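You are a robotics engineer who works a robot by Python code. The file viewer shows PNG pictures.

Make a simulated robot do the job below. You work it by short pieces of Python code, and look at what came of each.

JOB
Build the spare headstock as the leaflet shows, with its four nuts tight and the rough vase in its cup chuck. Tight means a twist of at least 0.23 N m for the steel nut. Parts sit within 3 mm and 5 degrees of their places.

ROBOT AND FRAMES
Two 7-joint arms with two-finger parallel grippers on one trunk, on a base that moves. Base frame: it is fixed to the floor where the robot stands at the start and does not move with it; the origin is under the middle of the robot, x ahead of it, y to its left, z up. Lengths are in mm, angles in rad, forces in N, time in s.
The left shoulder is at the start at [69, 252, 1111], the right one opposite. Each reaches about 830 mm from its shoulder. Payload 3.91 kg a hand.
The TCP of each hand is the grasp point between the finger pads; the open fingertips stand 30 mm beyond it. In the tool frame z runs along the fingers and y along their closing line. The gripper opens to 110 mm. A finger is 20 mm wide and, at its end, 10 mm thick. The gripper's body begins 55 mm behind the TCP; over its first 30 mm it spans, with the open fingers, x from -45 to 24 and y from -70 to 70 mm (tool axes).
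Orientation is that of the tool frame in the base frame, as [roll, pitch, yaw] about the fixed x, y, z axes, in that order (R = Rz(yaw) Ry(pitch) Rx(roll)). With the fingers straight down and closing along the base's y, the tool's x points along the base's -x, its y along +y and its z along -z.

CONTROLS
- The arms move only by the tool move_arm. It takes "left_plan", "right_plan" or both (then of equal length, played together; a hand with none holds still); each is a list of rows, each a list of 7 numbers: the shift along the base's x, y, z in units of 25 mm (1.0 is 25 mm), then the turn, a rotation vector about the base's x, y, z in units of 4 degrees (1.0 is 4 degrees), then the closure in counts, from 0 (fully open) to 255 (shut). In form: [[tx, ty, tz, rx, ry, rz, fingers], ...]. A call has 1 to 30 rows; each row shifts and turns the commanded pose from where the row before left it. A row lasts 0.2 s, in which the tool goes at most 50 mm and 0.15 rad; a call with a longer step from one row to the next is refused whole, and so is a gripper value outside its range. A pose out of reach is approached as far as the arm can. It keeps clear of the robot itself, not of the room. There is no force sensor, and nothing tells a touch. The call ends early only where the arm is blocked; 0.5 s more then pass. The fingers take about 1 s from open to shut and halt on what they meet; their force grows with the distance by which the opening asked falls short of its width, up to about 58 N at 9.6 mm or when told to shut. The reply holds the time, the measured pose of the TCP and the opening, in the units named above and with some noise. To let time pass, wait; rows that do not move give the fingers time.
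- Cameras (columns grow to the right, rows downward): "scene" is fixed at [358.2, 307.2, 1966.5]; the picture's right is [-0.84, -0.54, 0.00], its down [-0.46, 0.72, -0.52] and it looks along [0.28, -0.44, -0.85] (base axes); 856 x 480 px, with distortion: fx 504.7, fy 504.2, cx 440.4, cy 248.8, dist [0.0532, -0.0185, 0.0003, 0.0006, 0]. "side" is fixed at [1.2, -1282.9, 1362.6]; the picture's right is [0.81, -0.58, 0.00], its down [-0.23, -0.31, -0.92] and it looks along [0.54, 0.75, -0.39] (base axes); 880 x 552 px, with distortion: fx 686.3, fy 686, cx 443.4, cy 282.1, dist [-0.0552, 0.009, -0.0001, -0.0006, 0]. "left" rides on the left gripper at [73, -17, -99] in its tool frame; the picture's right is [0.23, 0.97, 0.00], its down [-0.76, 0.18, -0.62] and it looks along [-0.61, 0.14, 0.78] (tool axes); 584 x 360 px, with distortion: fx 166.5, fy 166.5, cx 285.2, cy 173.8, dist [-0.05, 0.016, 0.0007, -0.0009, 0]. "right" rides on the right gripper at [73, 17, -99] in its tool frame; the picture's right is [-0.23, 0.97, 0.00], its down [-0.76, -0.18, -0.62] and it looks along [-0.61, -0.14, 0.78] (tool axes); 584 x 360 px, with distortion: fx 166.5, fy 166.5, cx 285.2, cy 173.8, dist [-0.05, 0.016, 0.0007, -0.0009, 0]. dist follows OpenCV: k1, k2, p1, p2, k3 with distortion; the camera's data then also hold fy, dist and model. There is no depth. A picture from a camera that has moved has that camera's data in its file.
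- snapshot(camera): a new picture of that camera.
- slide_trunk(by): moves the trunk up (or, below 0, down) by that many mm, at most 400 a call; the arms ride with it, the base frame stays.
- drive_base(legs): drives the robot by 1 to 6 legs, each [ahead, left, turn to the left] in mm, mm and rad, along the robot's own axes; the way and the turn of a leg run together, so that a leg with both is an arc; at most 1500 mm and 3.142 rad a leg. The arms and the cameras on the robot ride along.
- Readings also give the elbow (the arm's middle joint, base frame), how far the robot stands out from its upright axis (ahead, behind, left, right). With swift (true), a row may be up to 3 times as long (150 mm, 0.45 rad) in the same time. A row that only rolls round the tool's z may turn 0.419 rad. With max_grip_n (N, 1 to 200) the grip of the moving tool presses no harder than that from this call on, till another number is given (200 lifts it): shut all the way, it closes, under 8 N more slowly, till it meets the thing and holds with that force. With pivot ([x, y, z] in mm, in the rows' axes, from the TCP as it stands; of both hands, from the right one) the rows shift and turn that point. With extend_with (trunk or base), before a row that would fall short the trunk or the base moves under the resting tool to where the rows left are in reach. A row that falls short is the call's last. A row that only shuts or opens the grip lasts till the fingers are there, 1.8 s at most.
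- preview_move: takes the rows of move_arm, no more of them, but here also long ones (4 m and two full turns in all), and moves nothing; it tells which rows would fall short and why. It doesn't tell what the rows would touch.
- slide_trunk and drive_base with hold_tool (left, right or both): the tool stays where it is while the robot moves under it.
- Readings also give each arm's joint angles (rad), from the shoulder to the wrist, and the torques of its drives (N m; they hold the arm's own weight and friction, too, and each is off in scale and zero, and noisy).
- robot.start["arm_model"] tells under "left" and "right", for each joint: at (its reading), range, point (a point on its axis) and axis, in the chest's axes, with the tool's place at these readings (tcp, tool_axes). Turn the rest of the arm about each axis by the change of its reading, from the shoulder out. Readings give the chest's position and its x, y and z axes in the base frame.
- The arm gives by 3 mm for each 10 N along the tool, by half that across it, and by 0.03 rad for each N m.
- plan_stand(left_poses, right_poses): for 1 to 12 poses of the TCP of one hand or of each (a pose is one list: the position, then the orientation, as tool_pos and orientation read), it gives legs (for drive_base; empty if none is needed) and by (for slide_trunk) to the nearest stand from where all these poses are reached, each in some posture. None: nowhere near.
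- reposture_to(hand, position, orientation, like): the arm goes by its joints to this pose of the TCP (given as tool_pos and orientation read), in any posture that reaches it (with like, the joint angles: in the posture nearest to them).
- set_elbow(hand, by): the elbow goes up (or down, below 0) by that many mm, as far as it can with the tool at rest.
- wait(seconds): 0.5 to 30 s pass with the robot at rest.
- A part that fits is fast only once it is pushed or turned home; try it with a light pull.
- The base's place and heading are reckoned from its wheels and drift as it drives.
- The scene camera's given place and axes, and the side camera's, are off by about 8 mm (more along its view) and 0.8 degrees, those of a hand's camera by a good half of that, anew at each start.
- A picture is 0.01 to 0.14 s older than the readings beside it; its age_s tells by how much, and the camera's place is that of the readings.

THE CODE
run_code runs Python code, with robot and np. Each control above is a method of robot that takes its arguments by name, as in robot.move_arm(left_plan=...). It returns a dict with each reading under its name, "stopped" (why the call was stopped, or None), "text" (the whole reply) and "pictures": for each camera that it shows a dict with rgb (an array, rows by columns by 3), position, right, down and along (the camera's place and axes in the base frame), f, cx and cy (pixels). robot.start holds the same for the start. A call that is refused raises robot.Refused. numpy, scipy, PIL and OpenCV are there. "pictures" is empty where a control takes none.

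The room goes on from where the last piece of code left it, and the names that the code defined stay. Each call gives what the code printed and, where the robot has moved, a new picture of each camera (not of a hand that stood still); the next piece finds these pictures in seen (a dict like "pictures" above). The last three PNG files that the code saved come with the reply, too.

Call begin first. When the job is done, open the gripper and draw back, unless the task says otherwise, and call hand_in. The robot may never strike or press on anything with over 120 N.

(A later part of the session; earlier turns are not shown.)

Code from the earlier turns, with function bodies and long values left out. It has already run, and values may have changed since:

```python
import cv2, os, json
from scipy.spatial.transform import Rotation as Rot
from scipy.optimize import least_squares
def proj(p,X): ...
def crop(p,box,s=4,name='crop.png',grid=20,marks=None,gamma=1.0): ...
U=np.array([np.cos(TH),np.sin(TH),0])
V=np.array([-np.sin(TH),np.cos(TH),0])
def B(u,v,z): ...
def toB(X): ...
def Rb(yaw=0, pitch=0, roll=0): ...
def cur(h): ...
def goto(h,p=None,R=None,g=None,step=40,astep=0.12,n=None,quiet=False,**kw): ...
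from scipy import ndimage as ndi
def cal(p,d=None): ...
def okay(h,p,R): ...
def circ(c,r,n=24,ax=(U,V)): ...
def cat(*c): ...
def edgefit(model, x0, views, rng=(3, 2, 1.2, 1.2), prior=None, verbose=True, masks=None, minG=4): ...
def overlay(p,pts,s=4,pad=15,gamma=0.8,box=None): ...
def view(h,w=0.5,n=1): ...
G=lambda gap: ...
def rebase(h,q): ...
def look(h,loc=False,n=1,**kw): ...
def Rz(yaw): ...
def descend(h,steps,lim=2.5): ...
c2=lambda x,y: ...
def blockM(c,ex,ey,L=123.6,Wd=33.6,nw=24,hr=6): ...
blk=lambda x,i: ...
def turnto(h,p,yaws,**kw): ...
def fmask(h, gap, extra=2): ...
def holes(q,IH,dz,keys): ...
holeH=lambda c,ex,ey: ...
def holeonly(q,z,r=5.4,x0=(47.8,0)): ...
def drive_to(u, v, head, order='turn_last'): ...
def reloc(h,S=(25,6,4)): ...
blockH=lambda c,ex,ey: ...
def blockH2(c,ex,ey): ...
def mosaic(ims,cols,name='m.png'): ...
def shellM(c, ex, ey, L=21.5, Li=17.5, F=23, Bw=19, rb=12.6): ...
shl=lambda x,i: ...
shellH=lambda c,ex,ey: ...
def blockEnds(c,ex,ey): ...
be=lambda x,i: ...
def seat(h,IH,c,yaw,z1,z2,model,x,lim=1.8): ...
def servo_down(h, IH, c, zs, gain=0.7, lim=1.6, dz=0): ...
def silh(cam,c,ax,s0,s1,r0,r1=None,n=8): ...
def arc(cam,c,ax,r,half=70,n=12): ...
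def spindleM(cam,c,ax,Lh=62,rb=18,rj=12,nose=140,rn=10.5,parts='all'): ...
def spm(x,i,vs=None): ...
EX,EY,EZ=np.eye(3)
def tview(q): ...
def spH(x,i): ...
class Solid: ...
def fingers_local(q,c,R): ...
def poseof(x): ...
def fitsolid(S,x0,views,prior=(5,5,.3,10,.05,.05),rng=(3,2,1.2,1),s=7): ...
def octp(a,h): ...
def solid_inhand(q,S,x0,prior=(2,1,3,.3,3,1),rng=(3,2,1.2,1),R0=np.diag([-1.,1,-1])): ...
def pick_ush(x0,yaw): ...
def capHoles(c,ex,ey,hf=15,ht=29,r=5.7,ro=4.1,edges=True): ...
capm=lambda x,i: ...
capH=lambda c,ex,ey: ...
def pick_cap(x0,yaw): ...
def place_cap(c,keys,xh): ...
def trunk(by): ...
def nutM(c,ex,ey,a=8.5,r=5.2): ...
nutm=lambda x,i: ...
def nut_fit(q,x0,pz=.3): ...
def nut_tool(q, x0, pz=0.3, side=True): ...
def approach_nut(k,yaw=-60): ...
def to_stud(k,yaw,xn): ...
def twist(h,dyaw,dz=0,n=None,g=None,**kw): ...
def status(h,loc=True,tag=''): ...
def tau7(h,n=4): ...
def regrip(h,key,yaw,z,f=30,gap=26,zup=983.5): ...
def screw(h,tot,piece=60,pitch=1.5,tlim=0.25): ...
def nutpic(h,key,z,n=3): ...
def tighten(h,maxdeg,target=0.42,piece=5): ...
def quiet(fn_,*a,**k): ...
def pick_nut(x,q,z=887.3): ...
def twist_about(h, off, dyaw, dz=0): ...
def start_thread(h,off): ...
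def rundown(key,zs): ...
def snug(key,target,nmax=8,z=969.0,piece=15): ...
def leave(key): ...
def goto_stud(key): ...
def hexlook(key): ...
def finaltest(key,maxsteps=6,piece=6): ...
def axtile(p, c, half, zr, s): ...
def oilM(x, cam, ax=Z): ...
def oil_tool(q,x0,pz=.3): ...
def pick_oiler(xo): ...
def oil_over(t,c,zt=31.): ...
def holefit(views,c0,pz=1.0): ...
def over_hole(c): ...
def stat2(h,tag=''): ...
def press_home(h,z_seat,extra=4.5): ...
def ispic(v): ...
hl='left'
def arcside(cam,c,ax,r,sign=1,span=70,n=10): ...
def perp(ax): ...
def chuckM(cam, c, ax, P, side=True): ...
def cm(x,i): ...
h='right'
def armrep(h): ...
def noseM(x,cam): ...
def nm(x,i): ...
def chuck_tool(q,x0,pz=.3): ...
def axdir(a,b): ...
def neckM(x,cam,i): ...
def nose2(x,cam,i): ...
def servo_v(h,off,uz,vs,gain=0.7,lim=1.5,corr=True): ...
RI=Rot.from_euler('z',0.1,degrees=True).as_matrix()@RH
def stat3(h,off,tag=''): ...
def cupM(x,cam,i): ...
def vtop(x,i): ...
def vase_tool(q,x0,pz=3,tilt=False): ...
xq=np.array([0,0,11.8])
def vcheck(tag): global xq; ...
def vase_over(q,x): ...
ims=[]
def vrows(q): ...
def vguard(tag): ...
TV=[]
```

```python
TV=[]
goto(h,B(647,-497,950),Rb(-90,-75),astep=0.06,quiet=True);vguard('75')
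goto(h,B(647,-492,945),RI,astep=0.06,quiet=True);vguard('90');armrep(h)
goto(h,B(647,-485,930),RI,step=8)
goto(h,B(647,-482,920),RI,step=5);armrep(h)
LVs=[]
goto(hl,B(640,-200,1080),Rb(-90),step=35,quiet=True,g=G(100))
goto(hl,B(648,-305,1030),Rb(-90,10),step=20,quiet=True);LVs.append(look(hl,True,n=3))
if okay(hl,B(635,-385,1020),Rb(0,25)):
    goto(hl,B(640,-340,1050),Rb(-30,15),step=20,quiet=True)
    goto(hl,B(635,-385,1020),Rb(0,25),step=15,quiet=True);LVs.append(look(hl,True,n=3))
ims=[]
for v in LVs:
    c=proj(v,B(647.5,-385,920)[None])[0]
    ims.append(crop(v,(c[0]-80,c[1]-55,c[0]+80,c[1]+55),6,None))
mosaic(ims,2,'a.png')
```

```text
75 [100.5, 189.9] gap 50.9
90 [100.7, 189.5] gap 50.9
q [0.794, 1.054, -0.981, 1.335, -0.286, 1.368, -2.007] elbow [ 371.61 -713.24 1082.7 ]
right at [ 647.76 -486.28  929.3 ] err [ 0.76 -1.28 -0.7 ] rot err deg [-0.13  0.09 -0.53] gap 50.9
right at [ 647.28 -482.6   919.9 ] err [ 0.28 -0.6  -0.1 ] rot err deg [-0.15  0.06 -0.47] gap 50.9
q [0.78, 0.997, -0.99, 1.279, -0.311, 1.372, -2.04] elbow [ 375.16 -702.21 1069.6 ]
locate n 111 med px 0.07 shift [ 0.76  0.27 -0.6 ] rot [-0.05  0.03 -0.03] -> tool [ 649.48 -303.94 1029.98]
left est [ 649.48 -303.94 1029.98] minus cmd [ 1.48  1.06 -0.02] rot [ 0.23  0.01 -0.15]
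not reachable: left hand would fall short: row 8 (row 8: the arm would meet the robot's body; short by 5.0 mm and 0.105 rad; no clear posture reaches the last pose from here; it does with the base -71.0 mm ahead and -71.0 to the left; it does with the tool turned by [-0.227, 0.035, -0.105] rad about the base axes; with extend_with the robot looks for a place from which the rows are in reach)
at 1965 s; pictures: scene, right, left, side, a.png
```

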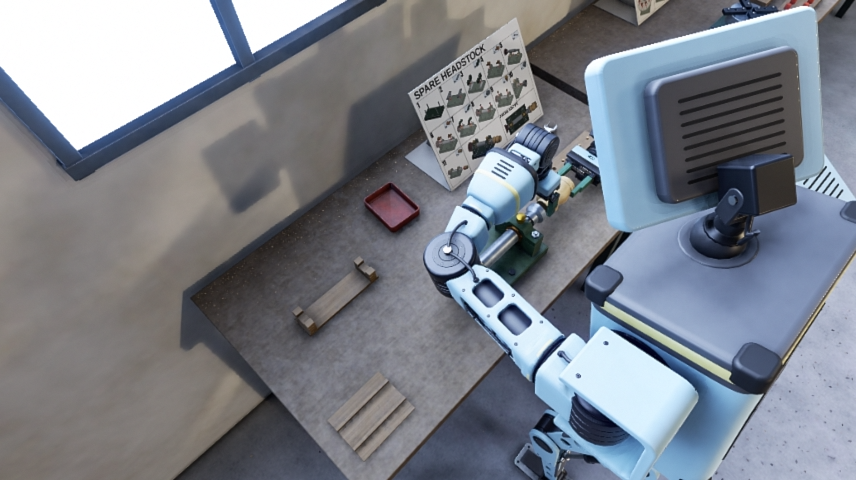

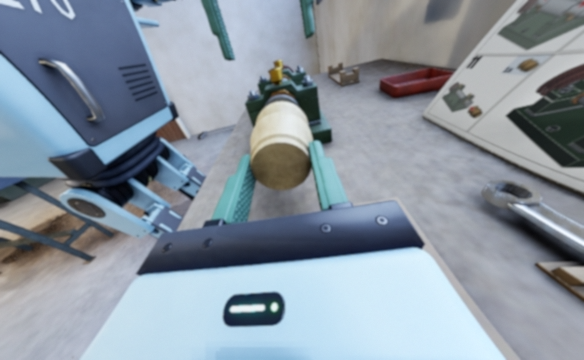

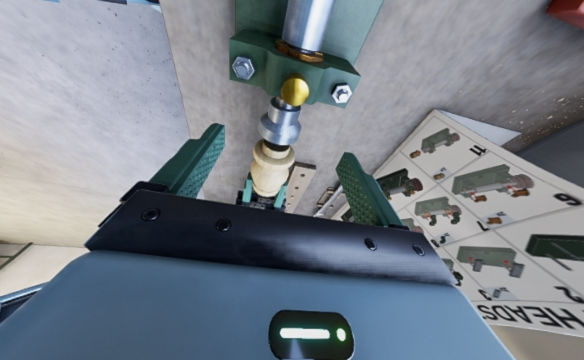

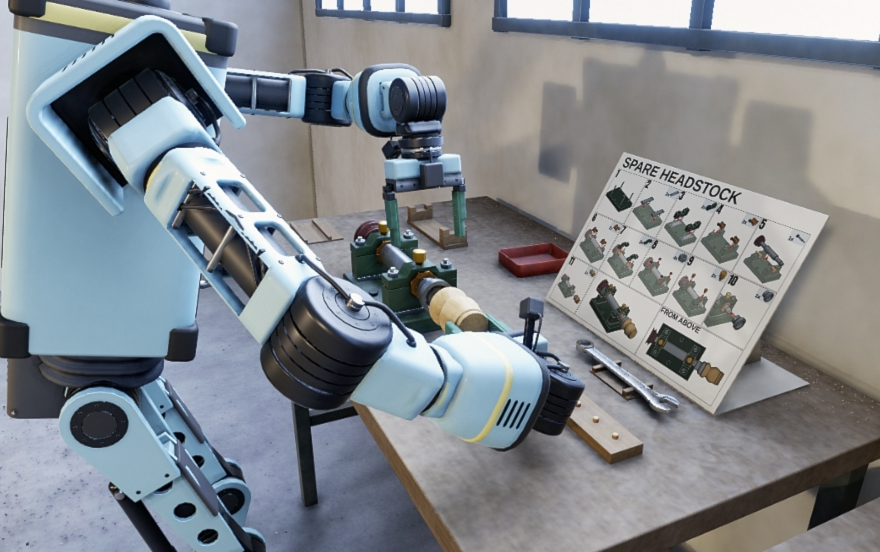

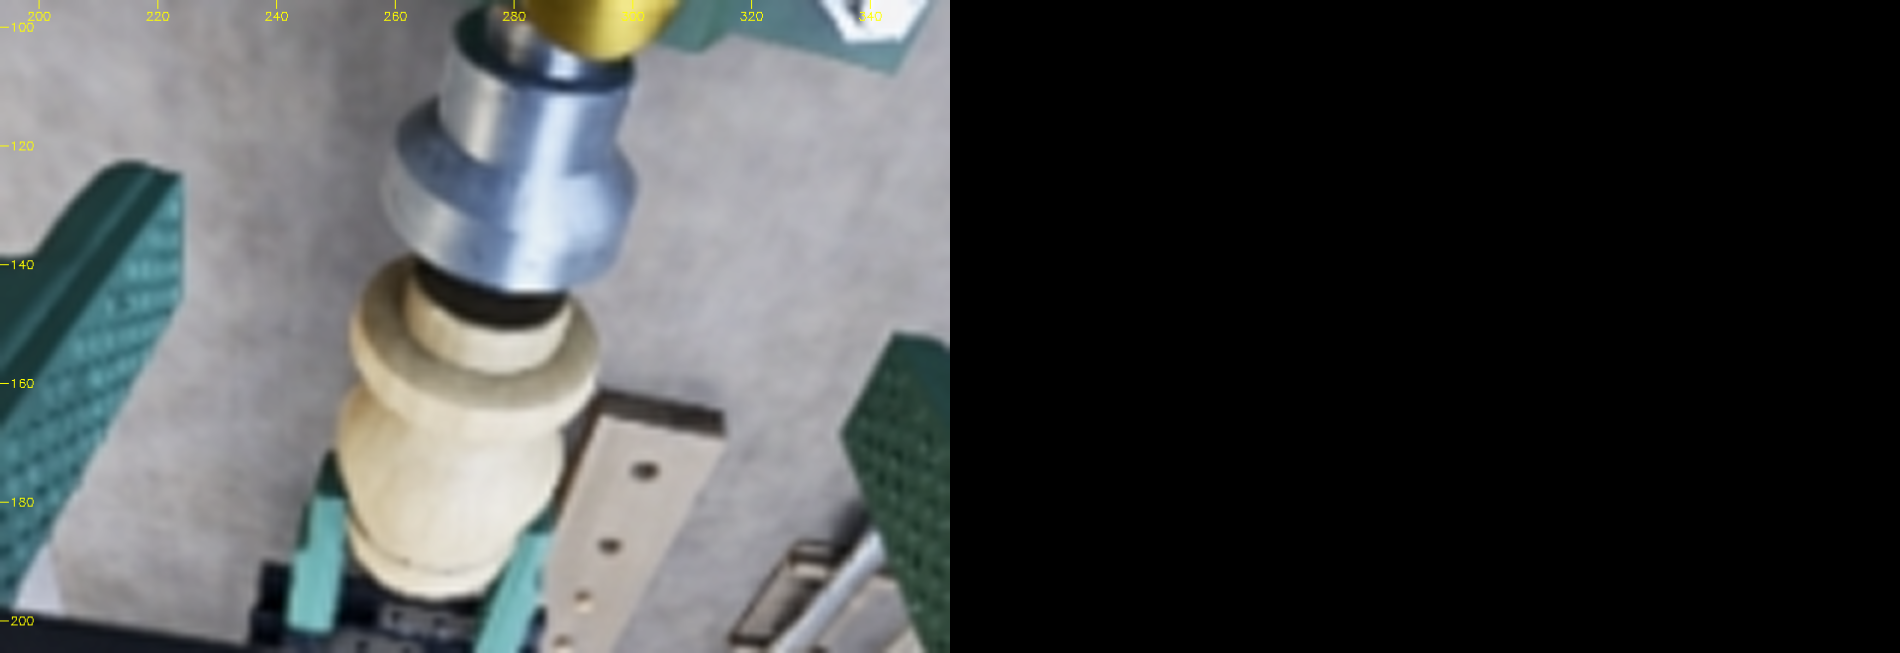

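```python
goto(hl,B(640,-320,1050),Rb(-30,15),step=20,quiet=True)
assert okay(hl,B(640,-355,1020),Rb(0,22))
goto(hl,B(640,-355,1020),Rb(0,22),step=15,quiet=True);LVs.append(look(hl,True,n=3))
def tenM(x,cam,i):
    c=B(*x[:3]);ax=axdir(x[3],x[4]);r=x[5];L=x[6]
    if i==0: return cat(arcside(cam,c,ax,r,span=80,n=12),arcside(cam,c-ax*L,ax,r,span=80,n=12),silh(cam,c,ax,-1,-L+1,r,n=3),arcside(cam,c-ax*102,ax,25.1,span=55))
    return cat(arcside(cam,c,ax,r,span=80,n=12),silh(cam,c,ax,-1,-L+1.5,r,n=5),arcside(cam,c-ax*102,ax,25.1,span=50))
def cup2(x,cam,i):
    c=B(*x[:3]);ax=V
    return cat(arcside(cam,c,ax,x[3],span=80,n=12),silh(cam,c,ax,1,11,x[3],n=5),silh(cam,c,ax,25,37,x[4],n=4))
xte=edgefit(lambda x,i:tenM(x,LVs[i]['position'],i),[647.5,-369.5,920,0,0,19.5,11],LVs,prior=[3,3,3,2,2,1,2],rng=(2.5,1.5,1))
xcu=edgefit(lambda x,i:cup2(x,LVs[i]['position'],i),[647.3,-348.4,919.2,28,18.3],LVs,prior=[3,3,3,.5,.5],rng=(2,1.2,1))
ims=[]
for i,v in enumerate(LVs):
    pts=np.r_[tenM(xte,v['position'],i)[0],cup2(xcu,v['position'],i)[0]];ims.append(overlay(v,pts,8,7))
mosaic(ims,2,'a.png')
q=look(h,True,n=2);print('tenon end in tool',q['tool'][1].T@(B(*xte[:3])-q['tool'][0]));print(vrows(q))
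```

```text
locate n 38 med px 0.11 shift [0.09 0.81 0.11] rot [ 0.1  -0.01 -0.03] -> tool [ 640.82 -354.23 1019.47]
left est [ 640.82 -354.23 1019.47] minus cmd [ 0.82  0.77 -0.53] rot [0.26 0.15 0.01]
fit [ 648.69 -369.13  918.07    0.6    -1.52   19.91   12.33] used 68 / 72 med px 0.19
fit [ 646.81 -348.92  919.72   27.37   18.74] used 57 / 60 med px 0.14
locate n 50 med px 0.16 shift [ 0.07  0.88 -0.16] rot [ 0.05 -0.02 -0.1 ] -> tool [ 647.11 -481.14  919.8 ]
right est [ 647.11 -481.14  919.8 ] minus cmd [ 0.11  0.86 -0.2 ] rot [-0.18  0.07 -0.67]
tenon end in tool [ -1.37   0.47 112.02]
[100.7, 189.6]
at 1970 s; pictures: scene, left, side, a.png
```

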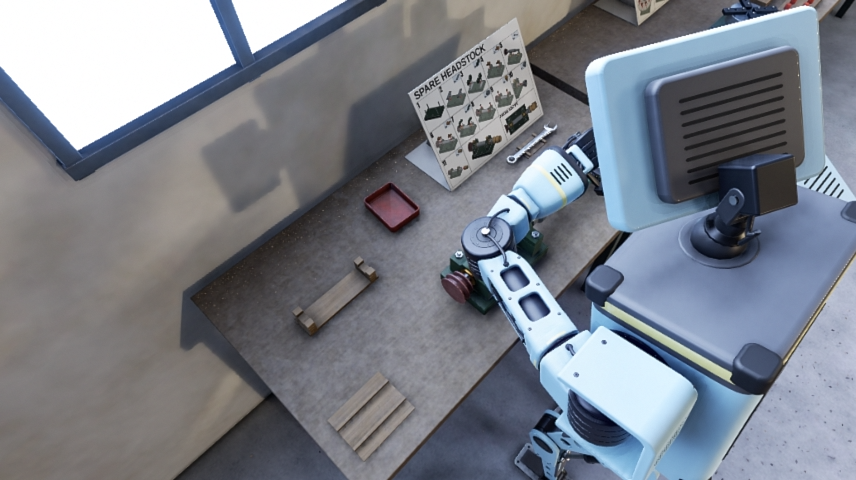

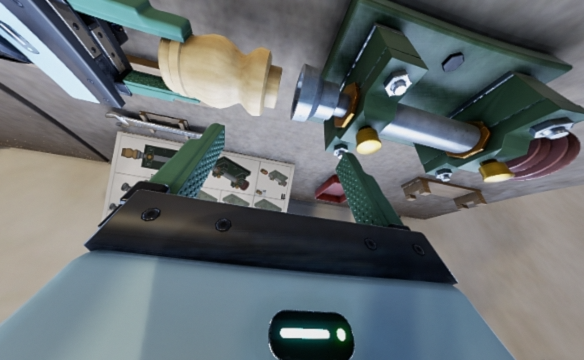

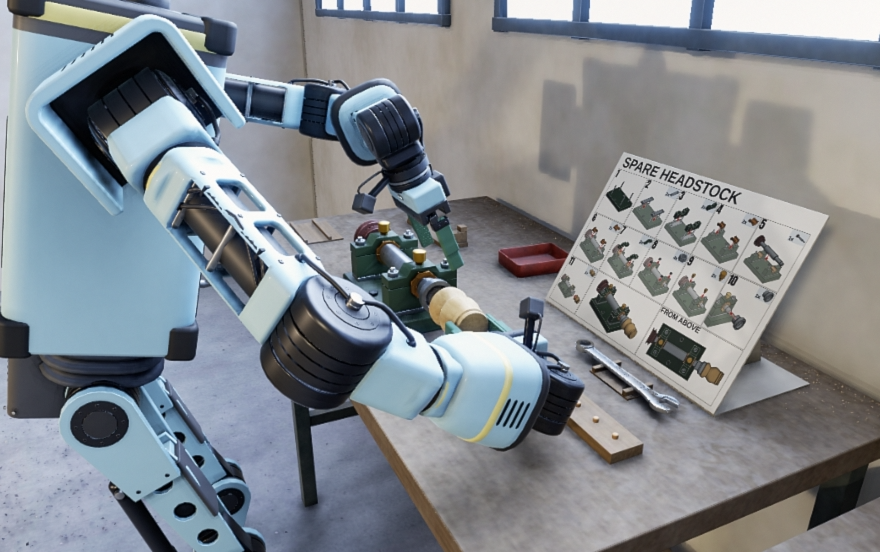

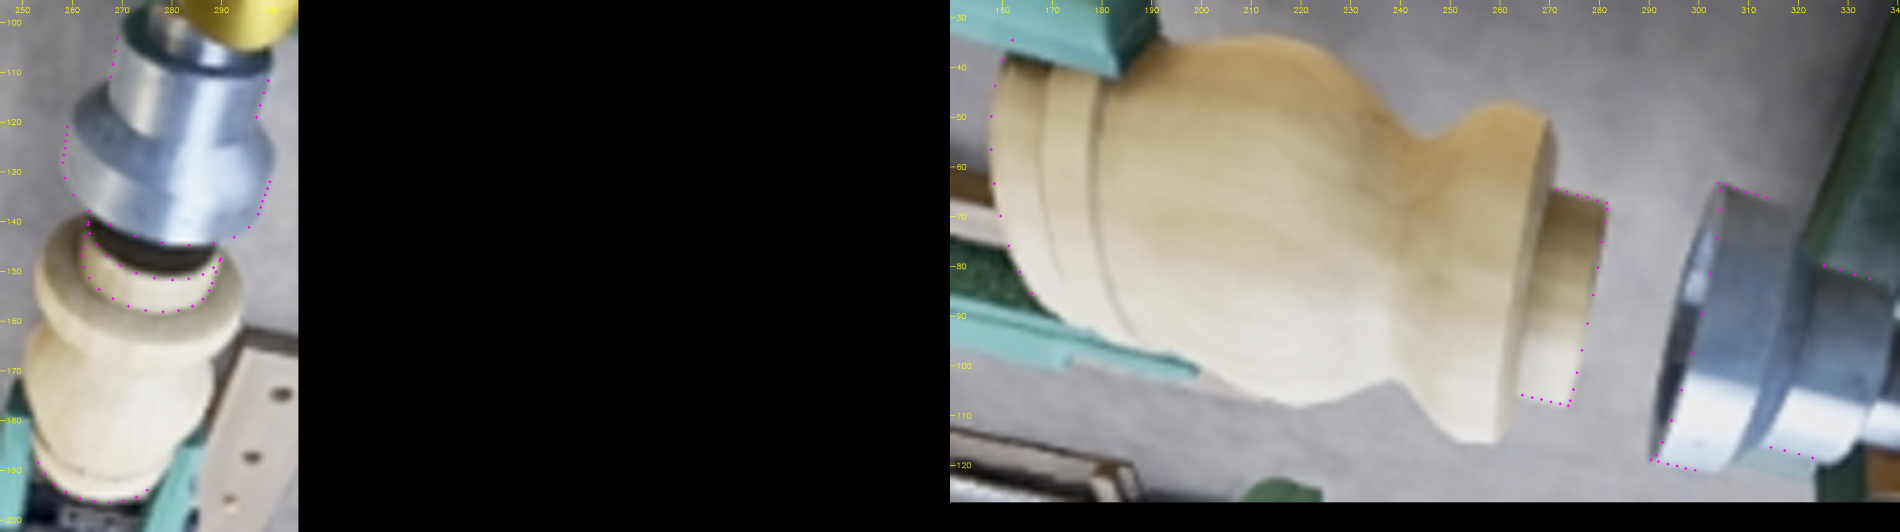

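```python
rebase(h,q);RI2=Rot.from_rotvec(U*np.radians(0.4)).as_matrix()@RI
goto(h,cur(h)[0],RI2,quiet=True)
OFFV=(-1.1,0.4,112.0);AXC=(647.0,919.5)
ok,q=servo_v(h,OFFV,AXC,[-362,-355,-352,-351.5])
print('tool z in bench',toB(q['tool'][1][:,2]*100))
def relcheck():
    ql=look(hl,True,n=2);t,R=q['tool'];c=toB(t+R@np.array(OFFV))
    a=edgefit(lambda x,i:tenM(x,ql['position'],1),[*c,0,-0.5,19.9,12.3],[ql],prior=[.7,3,.7,2,2,.1,.1],rng=(2,1.2,1))
    b=edgefit(lambda x,i:cup2(x,ql['position'],1),[647,-348.9,919.5,27.5,18.7],[ql],prior=[.7,3,.7,.3,.3],rng=(2,1.2,1))
    w=B(*b[:3])-ql['position'];w=toB(w);w[1]=0;w/=np.linalg.norm(w);lat=np.array([-w[2],0,w[0]])
    print('lateral offset',(a[:3]-b[:3])@lat,'along',lat)
    pts=np.r_[tenM(a,ql['position'],1)[0],cup2(b,ql['position'],1)[0]]
    c=proj(ql,B(647.5,-355,920)[None])[0];crop(ql,(c[0]-55,c[1]-45,c[0]+50,c[1]+45),10,'a.png',marks=proj(ql,pts))
relcheck()
```

```text
part [ 646.17 -369.35  919.26] err [-0.83 -0.24] lag [-0.4  -0.21 -0.19] tau [12.93, 9.74, 6.02, 3.77, 1.21, 0.75, -0.08]
part [ 646.62 -362.01  920.11] err [-0.38  0.61] lag [-0.6  -0.23  0.5 ] tau [12.87, 9.52, 6.11, 3.88, 1.23, 0.74, -0.03]
part [ 647.12 -354.83  919.67] err [0.12 0.17] lag [-0.32 -0.06  0.38] tau [13.0, 8.98, 6.05, 3.75, 1.16, 0.74, -0.05]
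part [ 647.46 -351.61  918.89] err [ 0.46 -0.61] lag [-0.02  0.33 -0.27] tau [13.31, 8.85, 6.26, 3.87, 1.21, 0.74, -0.1]
part [ 647.63 -351.58  919.11] err [ 0.63 -0.39] lag [ 0.58  0.25 -0.49] tau [13.5, 8.83, 6.35, 3.93, 1.26, 0.73, -0.05]
tool z in bench [-0.89 99.99  0.65]
locate n 36 med px 0.12 shift [0.77 0.54 0.14] rot [ 0.08 -0.07  0.02] -> tool [ 640.65 -354.21 1019.7 ]
left est [ 640.65 -354.21 1019.7 ] minus cmd [ 0.65  0.79 -0.3 ] rot [ 0.24  0.15 -0.01]
fit [ 647.38 -352.4   919.55   -0.29   -1.1    20.03   12.3 ] used 31 / 32 med px 0.12
fit [ 646.93 -348.94  919.39   27.41   18.73] used 28 / 30 med px 0.09
lateral offset 0.46268467376450473 along [0.84 0.   0.55]
at 1975 s; pictures: scene, right, side, a.png
```

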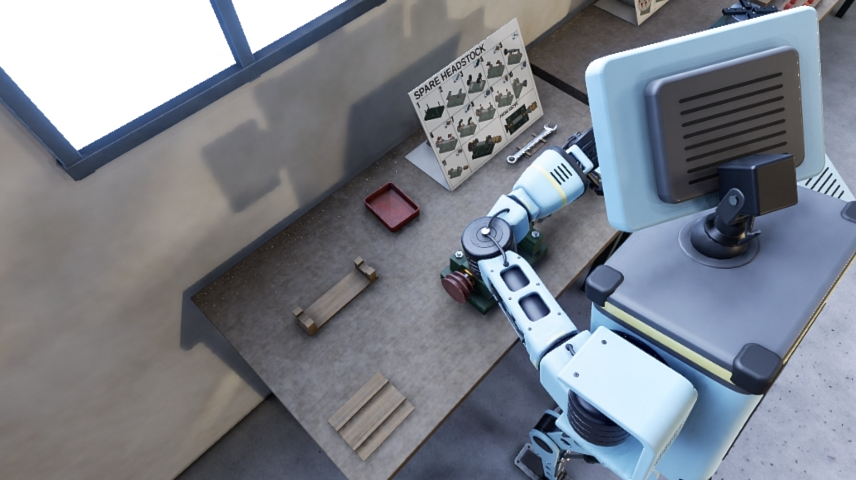

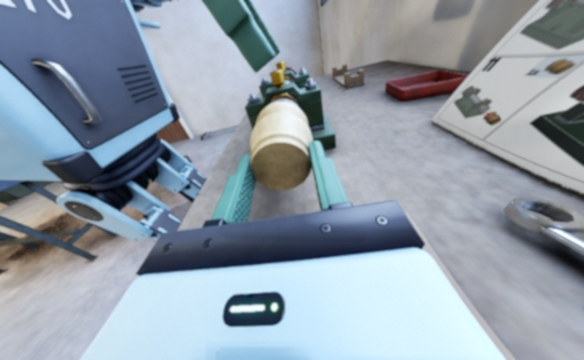

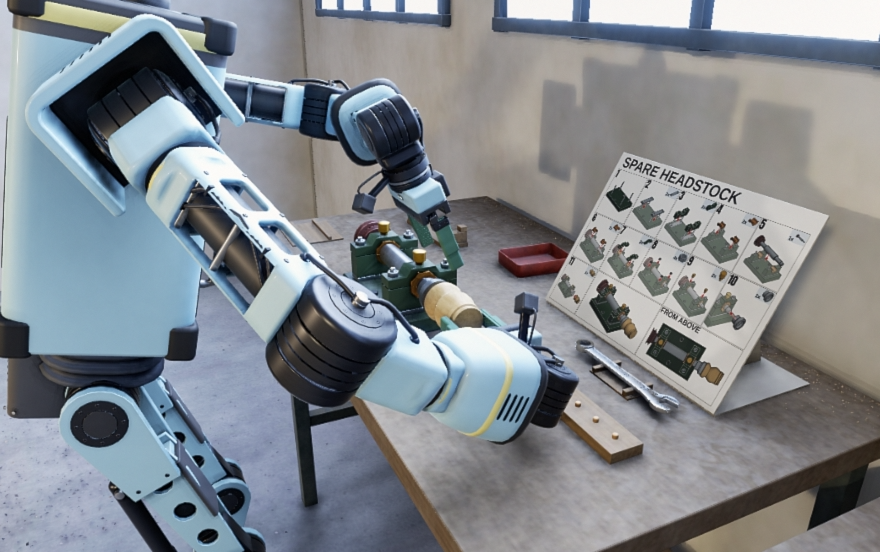

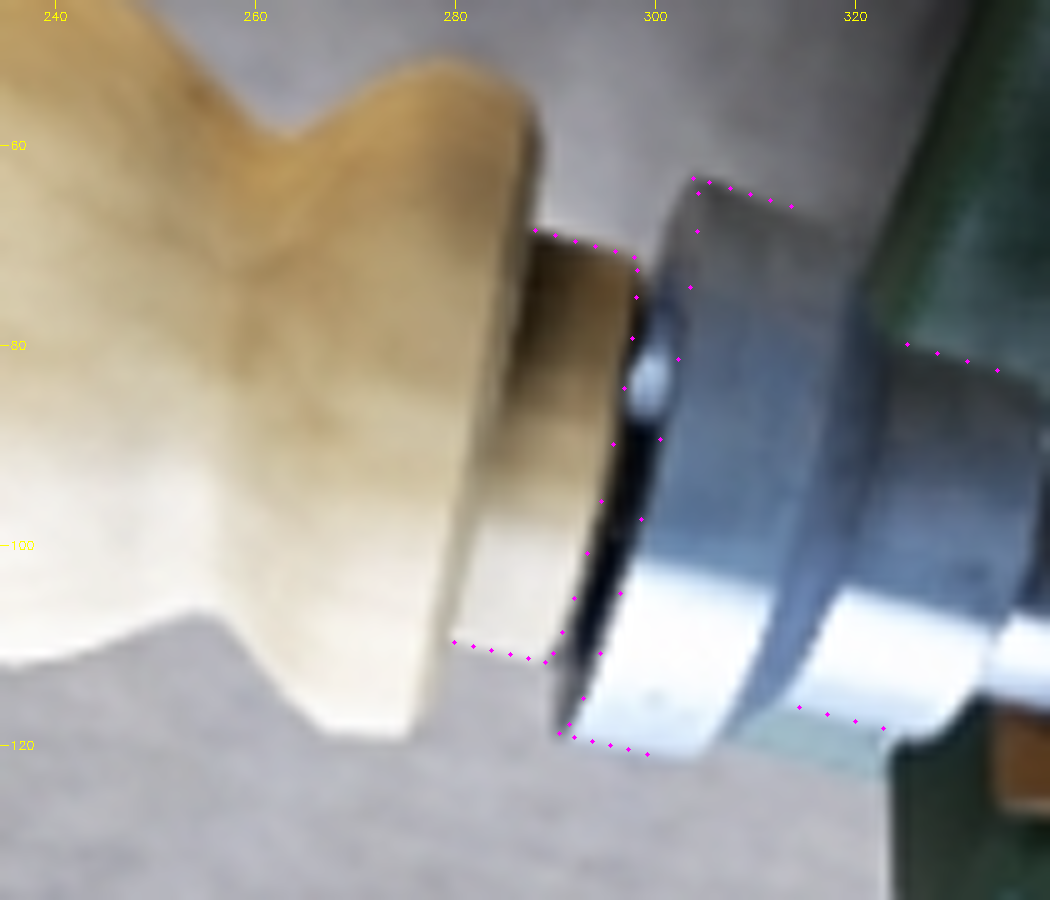

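```python
ok,q=servo_v(h,OFFV,AXC,[-349.5,-347.5],gain=0.5,lim=1.5)
if ok: ok,q=servo_v(h,OFFV,AXC,[-345,-342.5,-340,-338,-336,-334],gain=0.0,lim=1.5)
print(vrows(q))
ql=look(hl,True,n=2);c=proj(ql,B(647.5,-355,920)[None])[0];crop(ql,(c[0]-55,c[1]-45,c[0]+50,c[1]+45),10,'a.png')
```

```text
part [ 647.66 -351.67  919.02] err [ 0.66 -0.48] lag [ 0.69  0.16 -0.64] tau [12.94, 8.66, 6.2, 3.78, 1.21, 0.72, -0.07]
part [ 646.6  -349.85  920.13] err [-0.4   0.63] lag [-0.25 -0.19  0.32] tau [13.09, 8.22, 5.96, 3.54, 1.23, 0.75, -0.04]
part [ 647.09 -347.06  918.29] err [ 0.09 -1.21] lag [ 0.07  0.25 -0.71] tau [14.11, 9.3, 6.31, 4.59, 1.5, 0.9, -0.05]
part [ 647.01 -347.23  918.5 ] err [ 0.01 -1.  ] lag [ 0.03  0.08 -0.48] tau [13.45, 8.51, 6.43, 4.27, 1.51, 0.98, -0.03]
part [ 646.91 -346.97  918.37] err [-0.09 -1.13] lag [-0.37 -1.88 -0.5 ] tau [13.82, 7.81, 6.36, 5.38, 1.48, 1.09, -0.02]
[98.6, 189.5]
locate n 36 med px 0.10 shift [0.79 0.48 0.25] rot [ 0.07 -0.08  0.04] -> tool [ 640.86 -354.24 1019.4 ]
left est [ 640.86 -354.24 1019.4 ] minus cmd [ 0.86  0.76 -0.6 ] rot [0.23 0.14 0.01]
at 1982 s; pictures: scene, right, side, a.png
```

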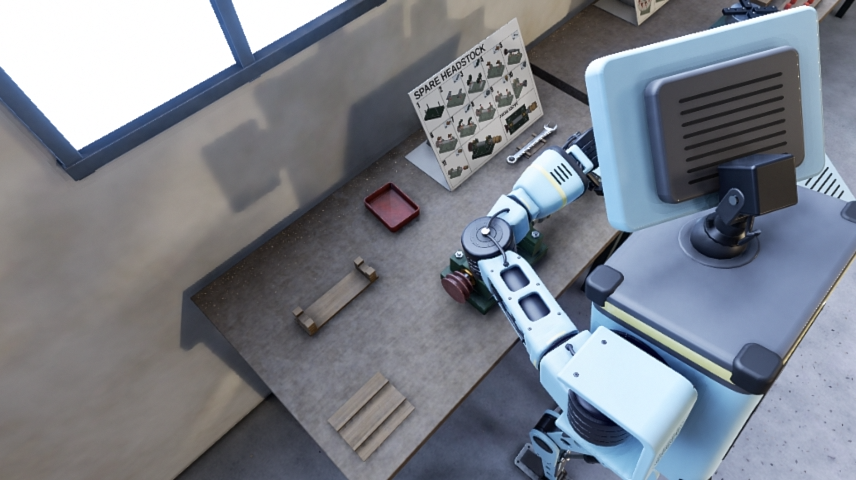

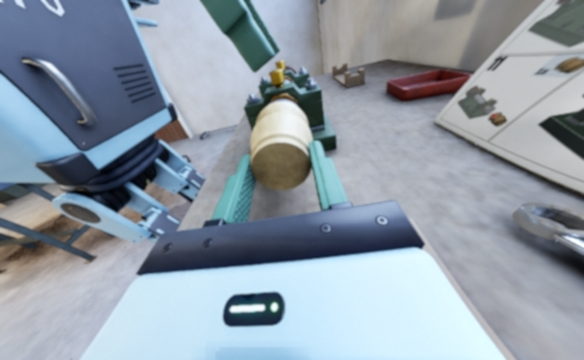

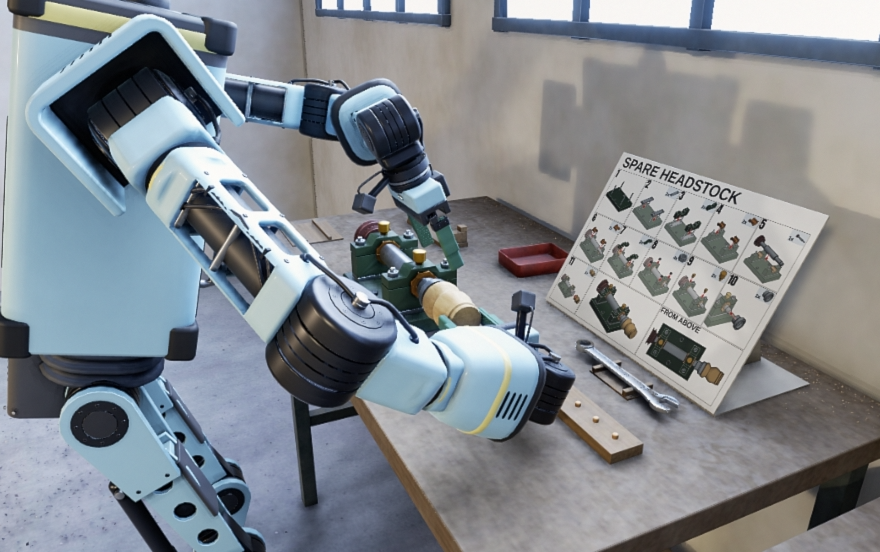

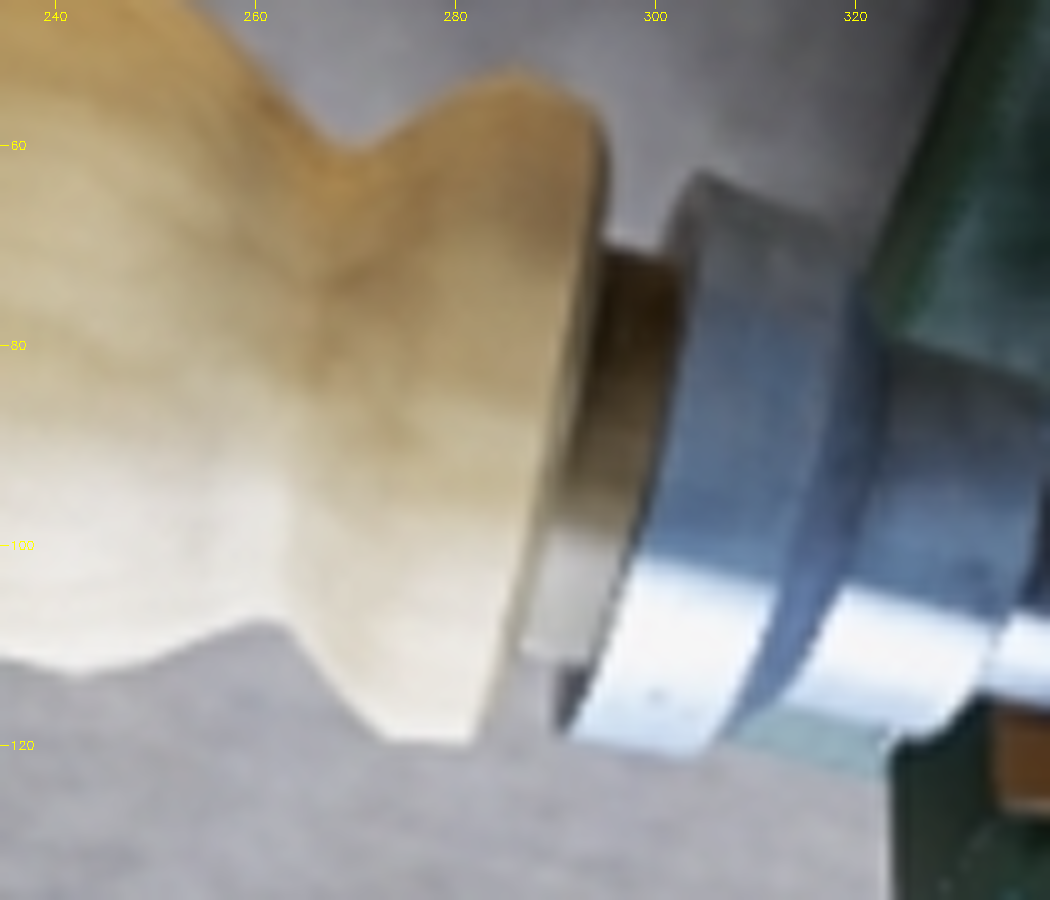

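```python
goto(h,cur(h)[0]+B(0.4,-1.9,-0.8),quiet=True);q=stat3(h,OFFV,'eased')
for i in range(3):
    goto(h,cur(h)[0]+V*1.5,quiet=True);q=stat3(h,OFFV,'push')
    if toB(q['tool'][0]-cur(h)[0])[1]<-2.8: break
```

```text
eased part [ 647.57 -346.81  918.21] lag [ 0.19  0.17 -0.66] tau [13.02, 8.69, 5.94, 3.88, 1.18, 0.71, -0.04]
push part [ 647.52 -345.62  918.45] lag [ 0.08 -0.13 -0.09] tau [13.4, 8.4, 6.43, 4.17, 1.4, 0.89, -0.02]
push part [ 647.34 -343.72  918.4 ] lag [-0.29  0.26 -0.57] tau [13.18, 8.01, 6.45, 4.3, 1.47, 0.91, -0.09]
push part [ 647.46 -342.98  918.73] lag [ 0.03 -0.5   0.06] tau [13.0, 8.49, 6.77, 4.42, 1.59, 0.95, -0.06]
at 1990 s; pictures: scene, right, side
```

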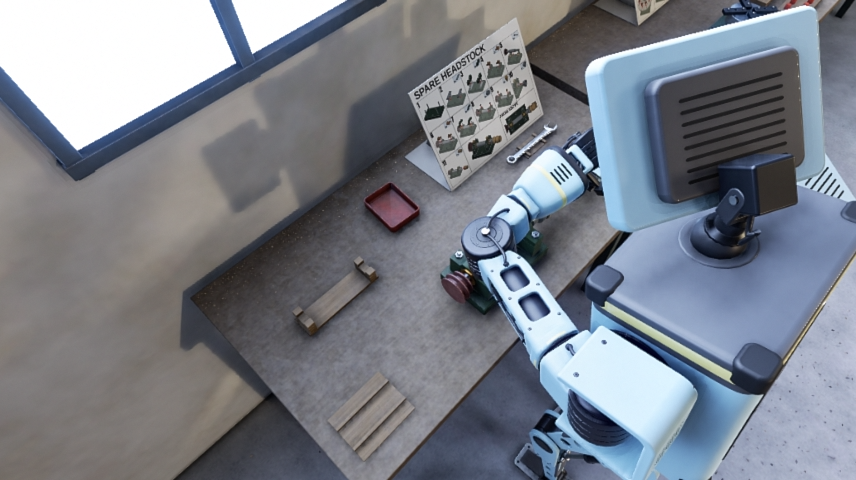

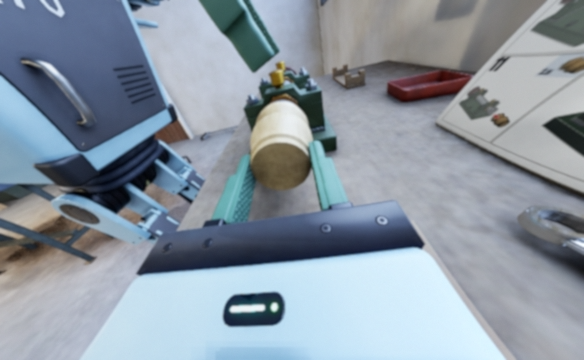

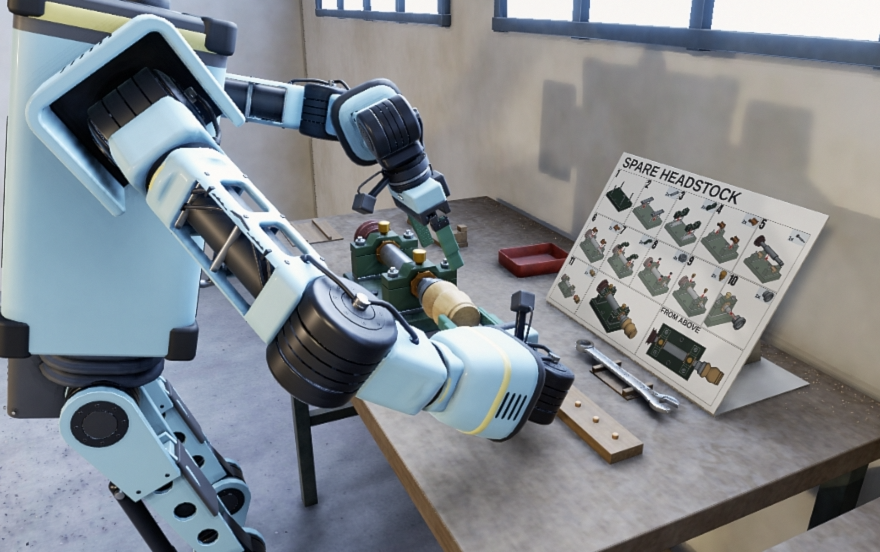

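```python
goto(h,cur(h)[0]+B(0.2,1.5,-0.5),quiet=True);q=stat3(h,OFFV,'push')
for i in range(7):
    if toB(q['tool'][0]-cur(h)[0])[1]<-2.8: break
    goto(h,cur(h)[0]+V*1.5,quiet=True);q=stat3(h,OFFV,'push')
print(vrows(q))
ql=look(hl,True,n=2);c=proj(ql,B(647.5,-355,920)[None])[0];crop(ql,(c[0]-55,c[1]-45,c[0]+50,c[1]+45),10,'a.png')
```

```text
push part [ 647.48 -341.35  918.58] lag [-0.24 -0.37 -0.27] tau [12.66, 8.01, 6.37, 3.63, 1.35, 0.81, -0.06]
push part [ 647.72 -339.48  917.8 ] lag [ 0.19  0.   -0.86] tau [12.56, 8.39, 5.94, 3.89, 1.12, 0.58, -0.06]
push part [ 648.04 -337.46  918.21] lag [-0.29  0.52 -0.17] tau [13.36, 8.4, 6.11, 3.21, 1.06, 0.39, -0.05]
push part [ 648.05 -337.28  918.27] lag [-0.3  -0.8  -0.12] tau [12.94, 7.84, 6.12, 3.24, 1.1, 0.15, -0.06]
push part [ 648.08 -337.36  918.3 ] lag [-0.15 -2.38 -0.13] tau [13.34, 6.91, 5.44, 4.33, 1.01, -0.04, -0.03]
push part [ 648.16 -337.15  918.21] lag [-0.11 -3.67 -0.16] tau [12.07, 4.54, 5.39, 4.9, 1.15, 0.35, -0.15]
[100.6, 189.8]
locate n 36 med px 0.12 shift [0.43 0.54 0.18] rot [ 0.08 -0.04  0.02] -> tool [ 640.64 -354.8  1019.64]
left est [ 640.64 -354.8  1019.64] minus cmd [ 0.64  0.2  -0.36] rot [ 0.26  0.16 -0.02]
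at 2004 s; pictures: scene, right, side, a.png
```

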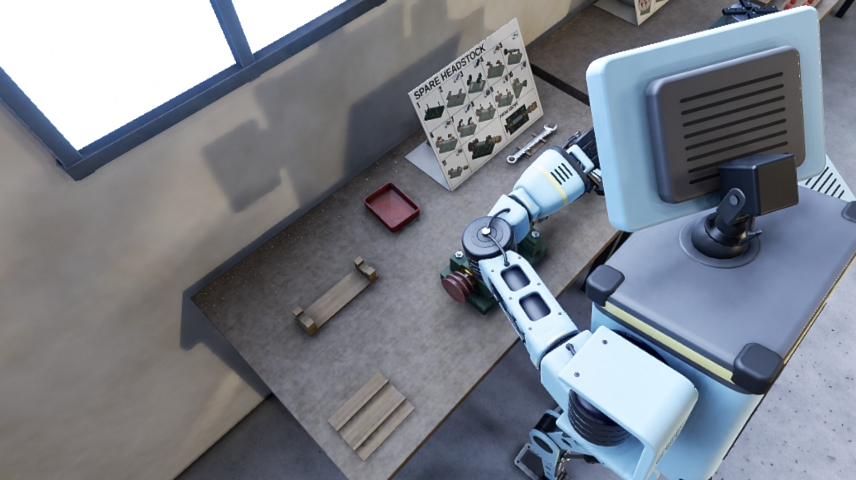

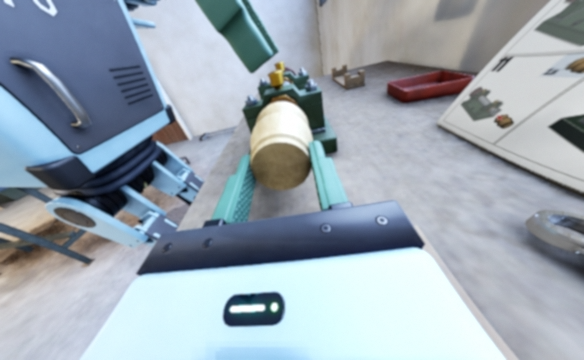

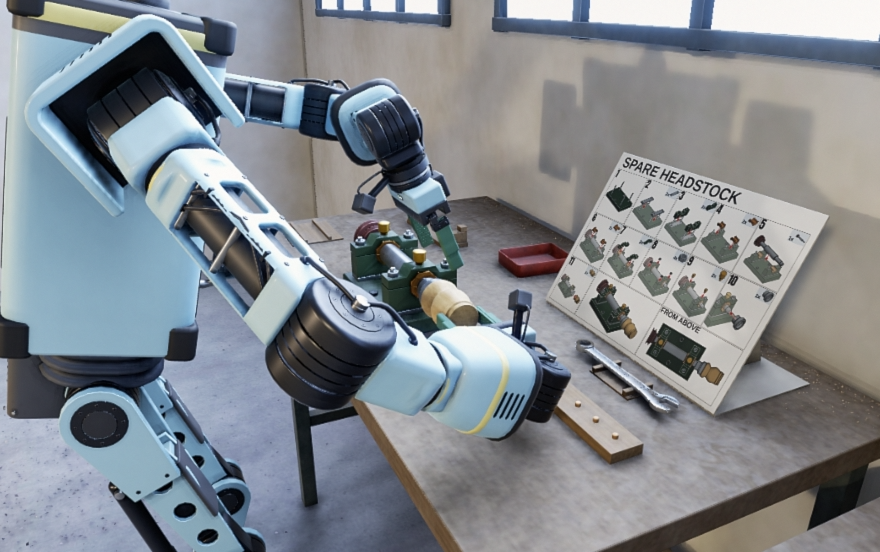

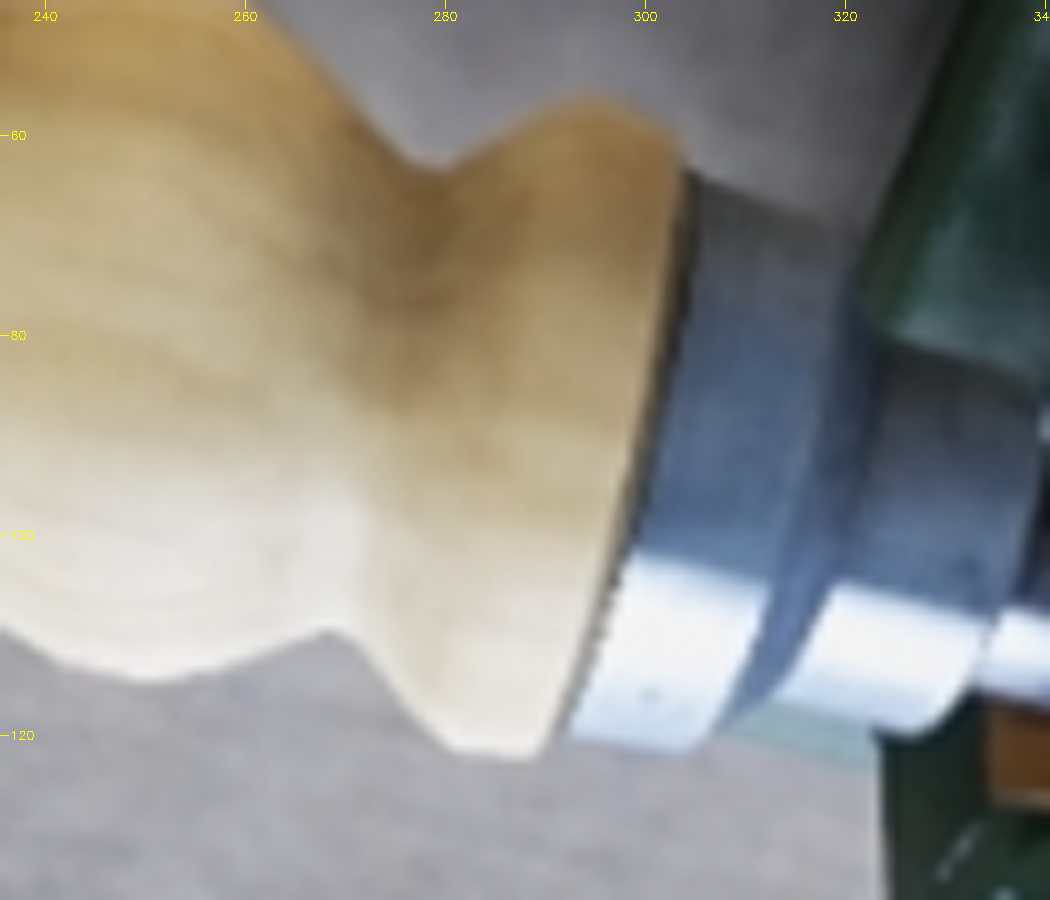

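```python
p0=cur(h)[0].copy()-V*3.67-U*0.3
for d in (7,11,4,0,-1.2,-2.2):
    goto(h,p0+V*d,quiet=True,step=4);q=stat3(h,OFFV,'%.1f'%d);print('    rows',vrows(q),'gap',q['gap'])
```

```text
7.0 part [ 648.22 -337.19  918.29] lag [ 0.32 -7.04 -0.2 ] tau [12.52, 2.82, 4.94, 6.22, 0.77, -0.09, -0.07]
    rows [100.7, 189.9] gap 50.9
11.0 part [ 648.11 -337.14  918.53] lag [  0.08 -10.99   0.04] tau [12.73, -0.85, 4.13, 8.18, 0.73, -0.43, -0.06]
    rows [100.7, 189.8] gap 50.9
4.0 part [ 647.95 -337.16  918.6 ] lag [-0.07 -4.01  0.12] tau [12.75, 5.04, 5.37, 5.04, 0.89, 0.15, -0.08]
    rows [100.7, 189.8] gap 50.9
0.0 part [ 648.03 -337.15  918.53] lag [0.03 0.   0.12] tau [12.73, 8.52, 6.13, 3.47, 1.01, 0.29, -0.06]
    rows [100.7, 189.8] gap 50.9
-1.2 part [ 647.96 -337.47  918.6 ] lag [-0.02  0.87  0.14] tau [12.63, 8.62, 5.79, 3.37, 0.83, 0.57, -0.1]
    rows [100.7, 189.8] gap 50.9
-2.2 part [ 648.21 -337.9   918.37] lag [ 0.28  1.45 -0.23] tau [12.68, 9.54, 5.88, 3.32, 0.77, 0.54, 0.0]
    rows [100.7, 189.9] gap 50.9
at 2017 s; pictures: scene, right, side
```

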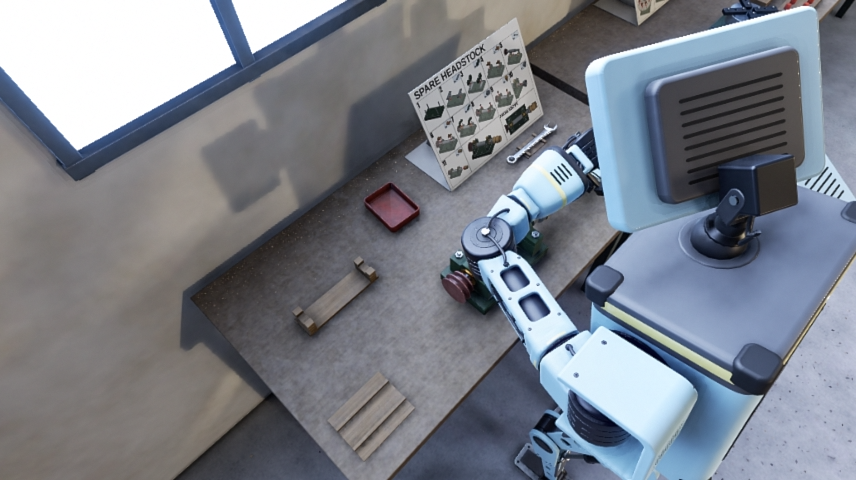

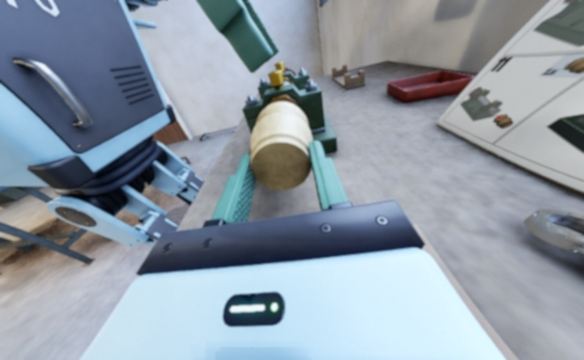

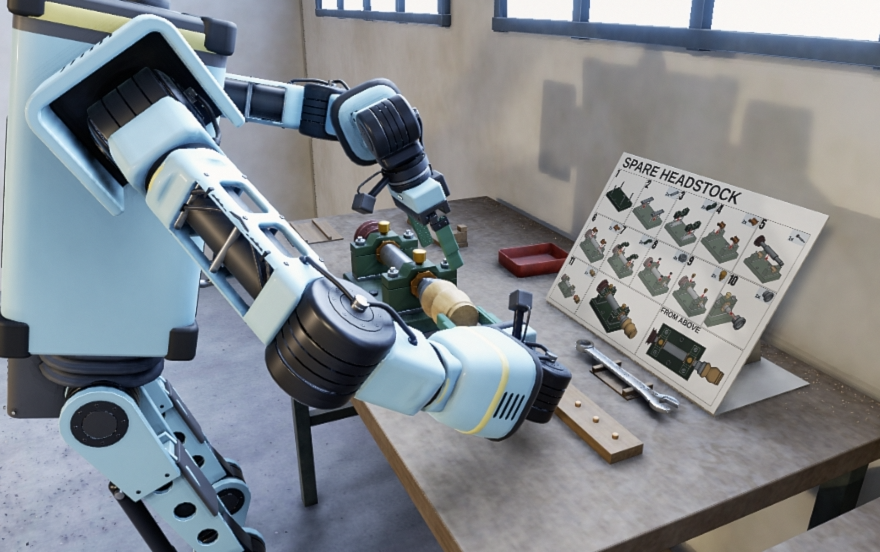

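```python
def lpic(): 
    v=view(hl,n=4);return v['rgb'].astype(np.float32)
A=lpic()
goto(h,p0+V*-3.0,quiet=True,step=4);q=stat3(h,OFFV,'-3.0');A2=lpic()
goto(h,p0+V*5,quiet=True,step=4);q=stat3(h,OFFV,'5');Bp=lpic()
def shift(a,b,box):
    x0,y0,x1,y1=box;ga=cv2.cvtColor(a,cv2.COLOR_RGB2GRAY);gb=cv2.cvtColor(b,cv2.COLOR_RGB2GRAY)
    ga=cv2.GaussianBlur(ga,(0,0),.8);gb=cv2.GaussianBlur(gb,(0,0),.8)
    yy,xx=np.mgrid[y0:y1,x0:x1].astype(float)
    f=lambda d:(ndi.map_coordinates(gb,[yy+d[1],xx+d[0]],order=3)-ga[y0:y1,x0:x1]).ravel()
    return least_squares(f,[0.1,0.1],diff_step=None,x_scale=1,jac='3-point').x
for nm_,box in dict(vase=(262,52,296,70),vase2=(262,105,285,126),chuck=(305,98,322,124),neck=(322,104,338,124),block=(375,60,420,105)).items():
    print(nm_,shift(Bp,A,box),shift(Bp,A2,box))
mosaic([crop(np.clip(I,0,255).astype(np.uint8),(260,50,365,130),9,None) for I in (Bp,A2)],2,'a.png')
```

```text
-3.0 part [ 647.84 -339.    918.99] lag [-0.33  1.15  0.53] tau [12.69, 10.13, 6.3, 2.55, 0.86, 0.75, -0.03]
5 part [ 648.23 -337.12  918.5 ] lag [ 0.13 -4.97 -0.1 ] tau [12.63, 4.46, 5.13, 5.48, 0.93, 0.09, -0.09]
vase [-2.32 -0.77] [-1.69 -0.42]
vase2 [-1.97 -0.93] [-2.46 -0.68]
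chuck [-2.28 -0.61] [-2.35 -0.92]
neck [-1.82 -0.69] [-1.82 -0.79]
block [-0.77 -0.47] [-0.94 -0.62]
at 2027 s; pictures: scene, side, a.png
```

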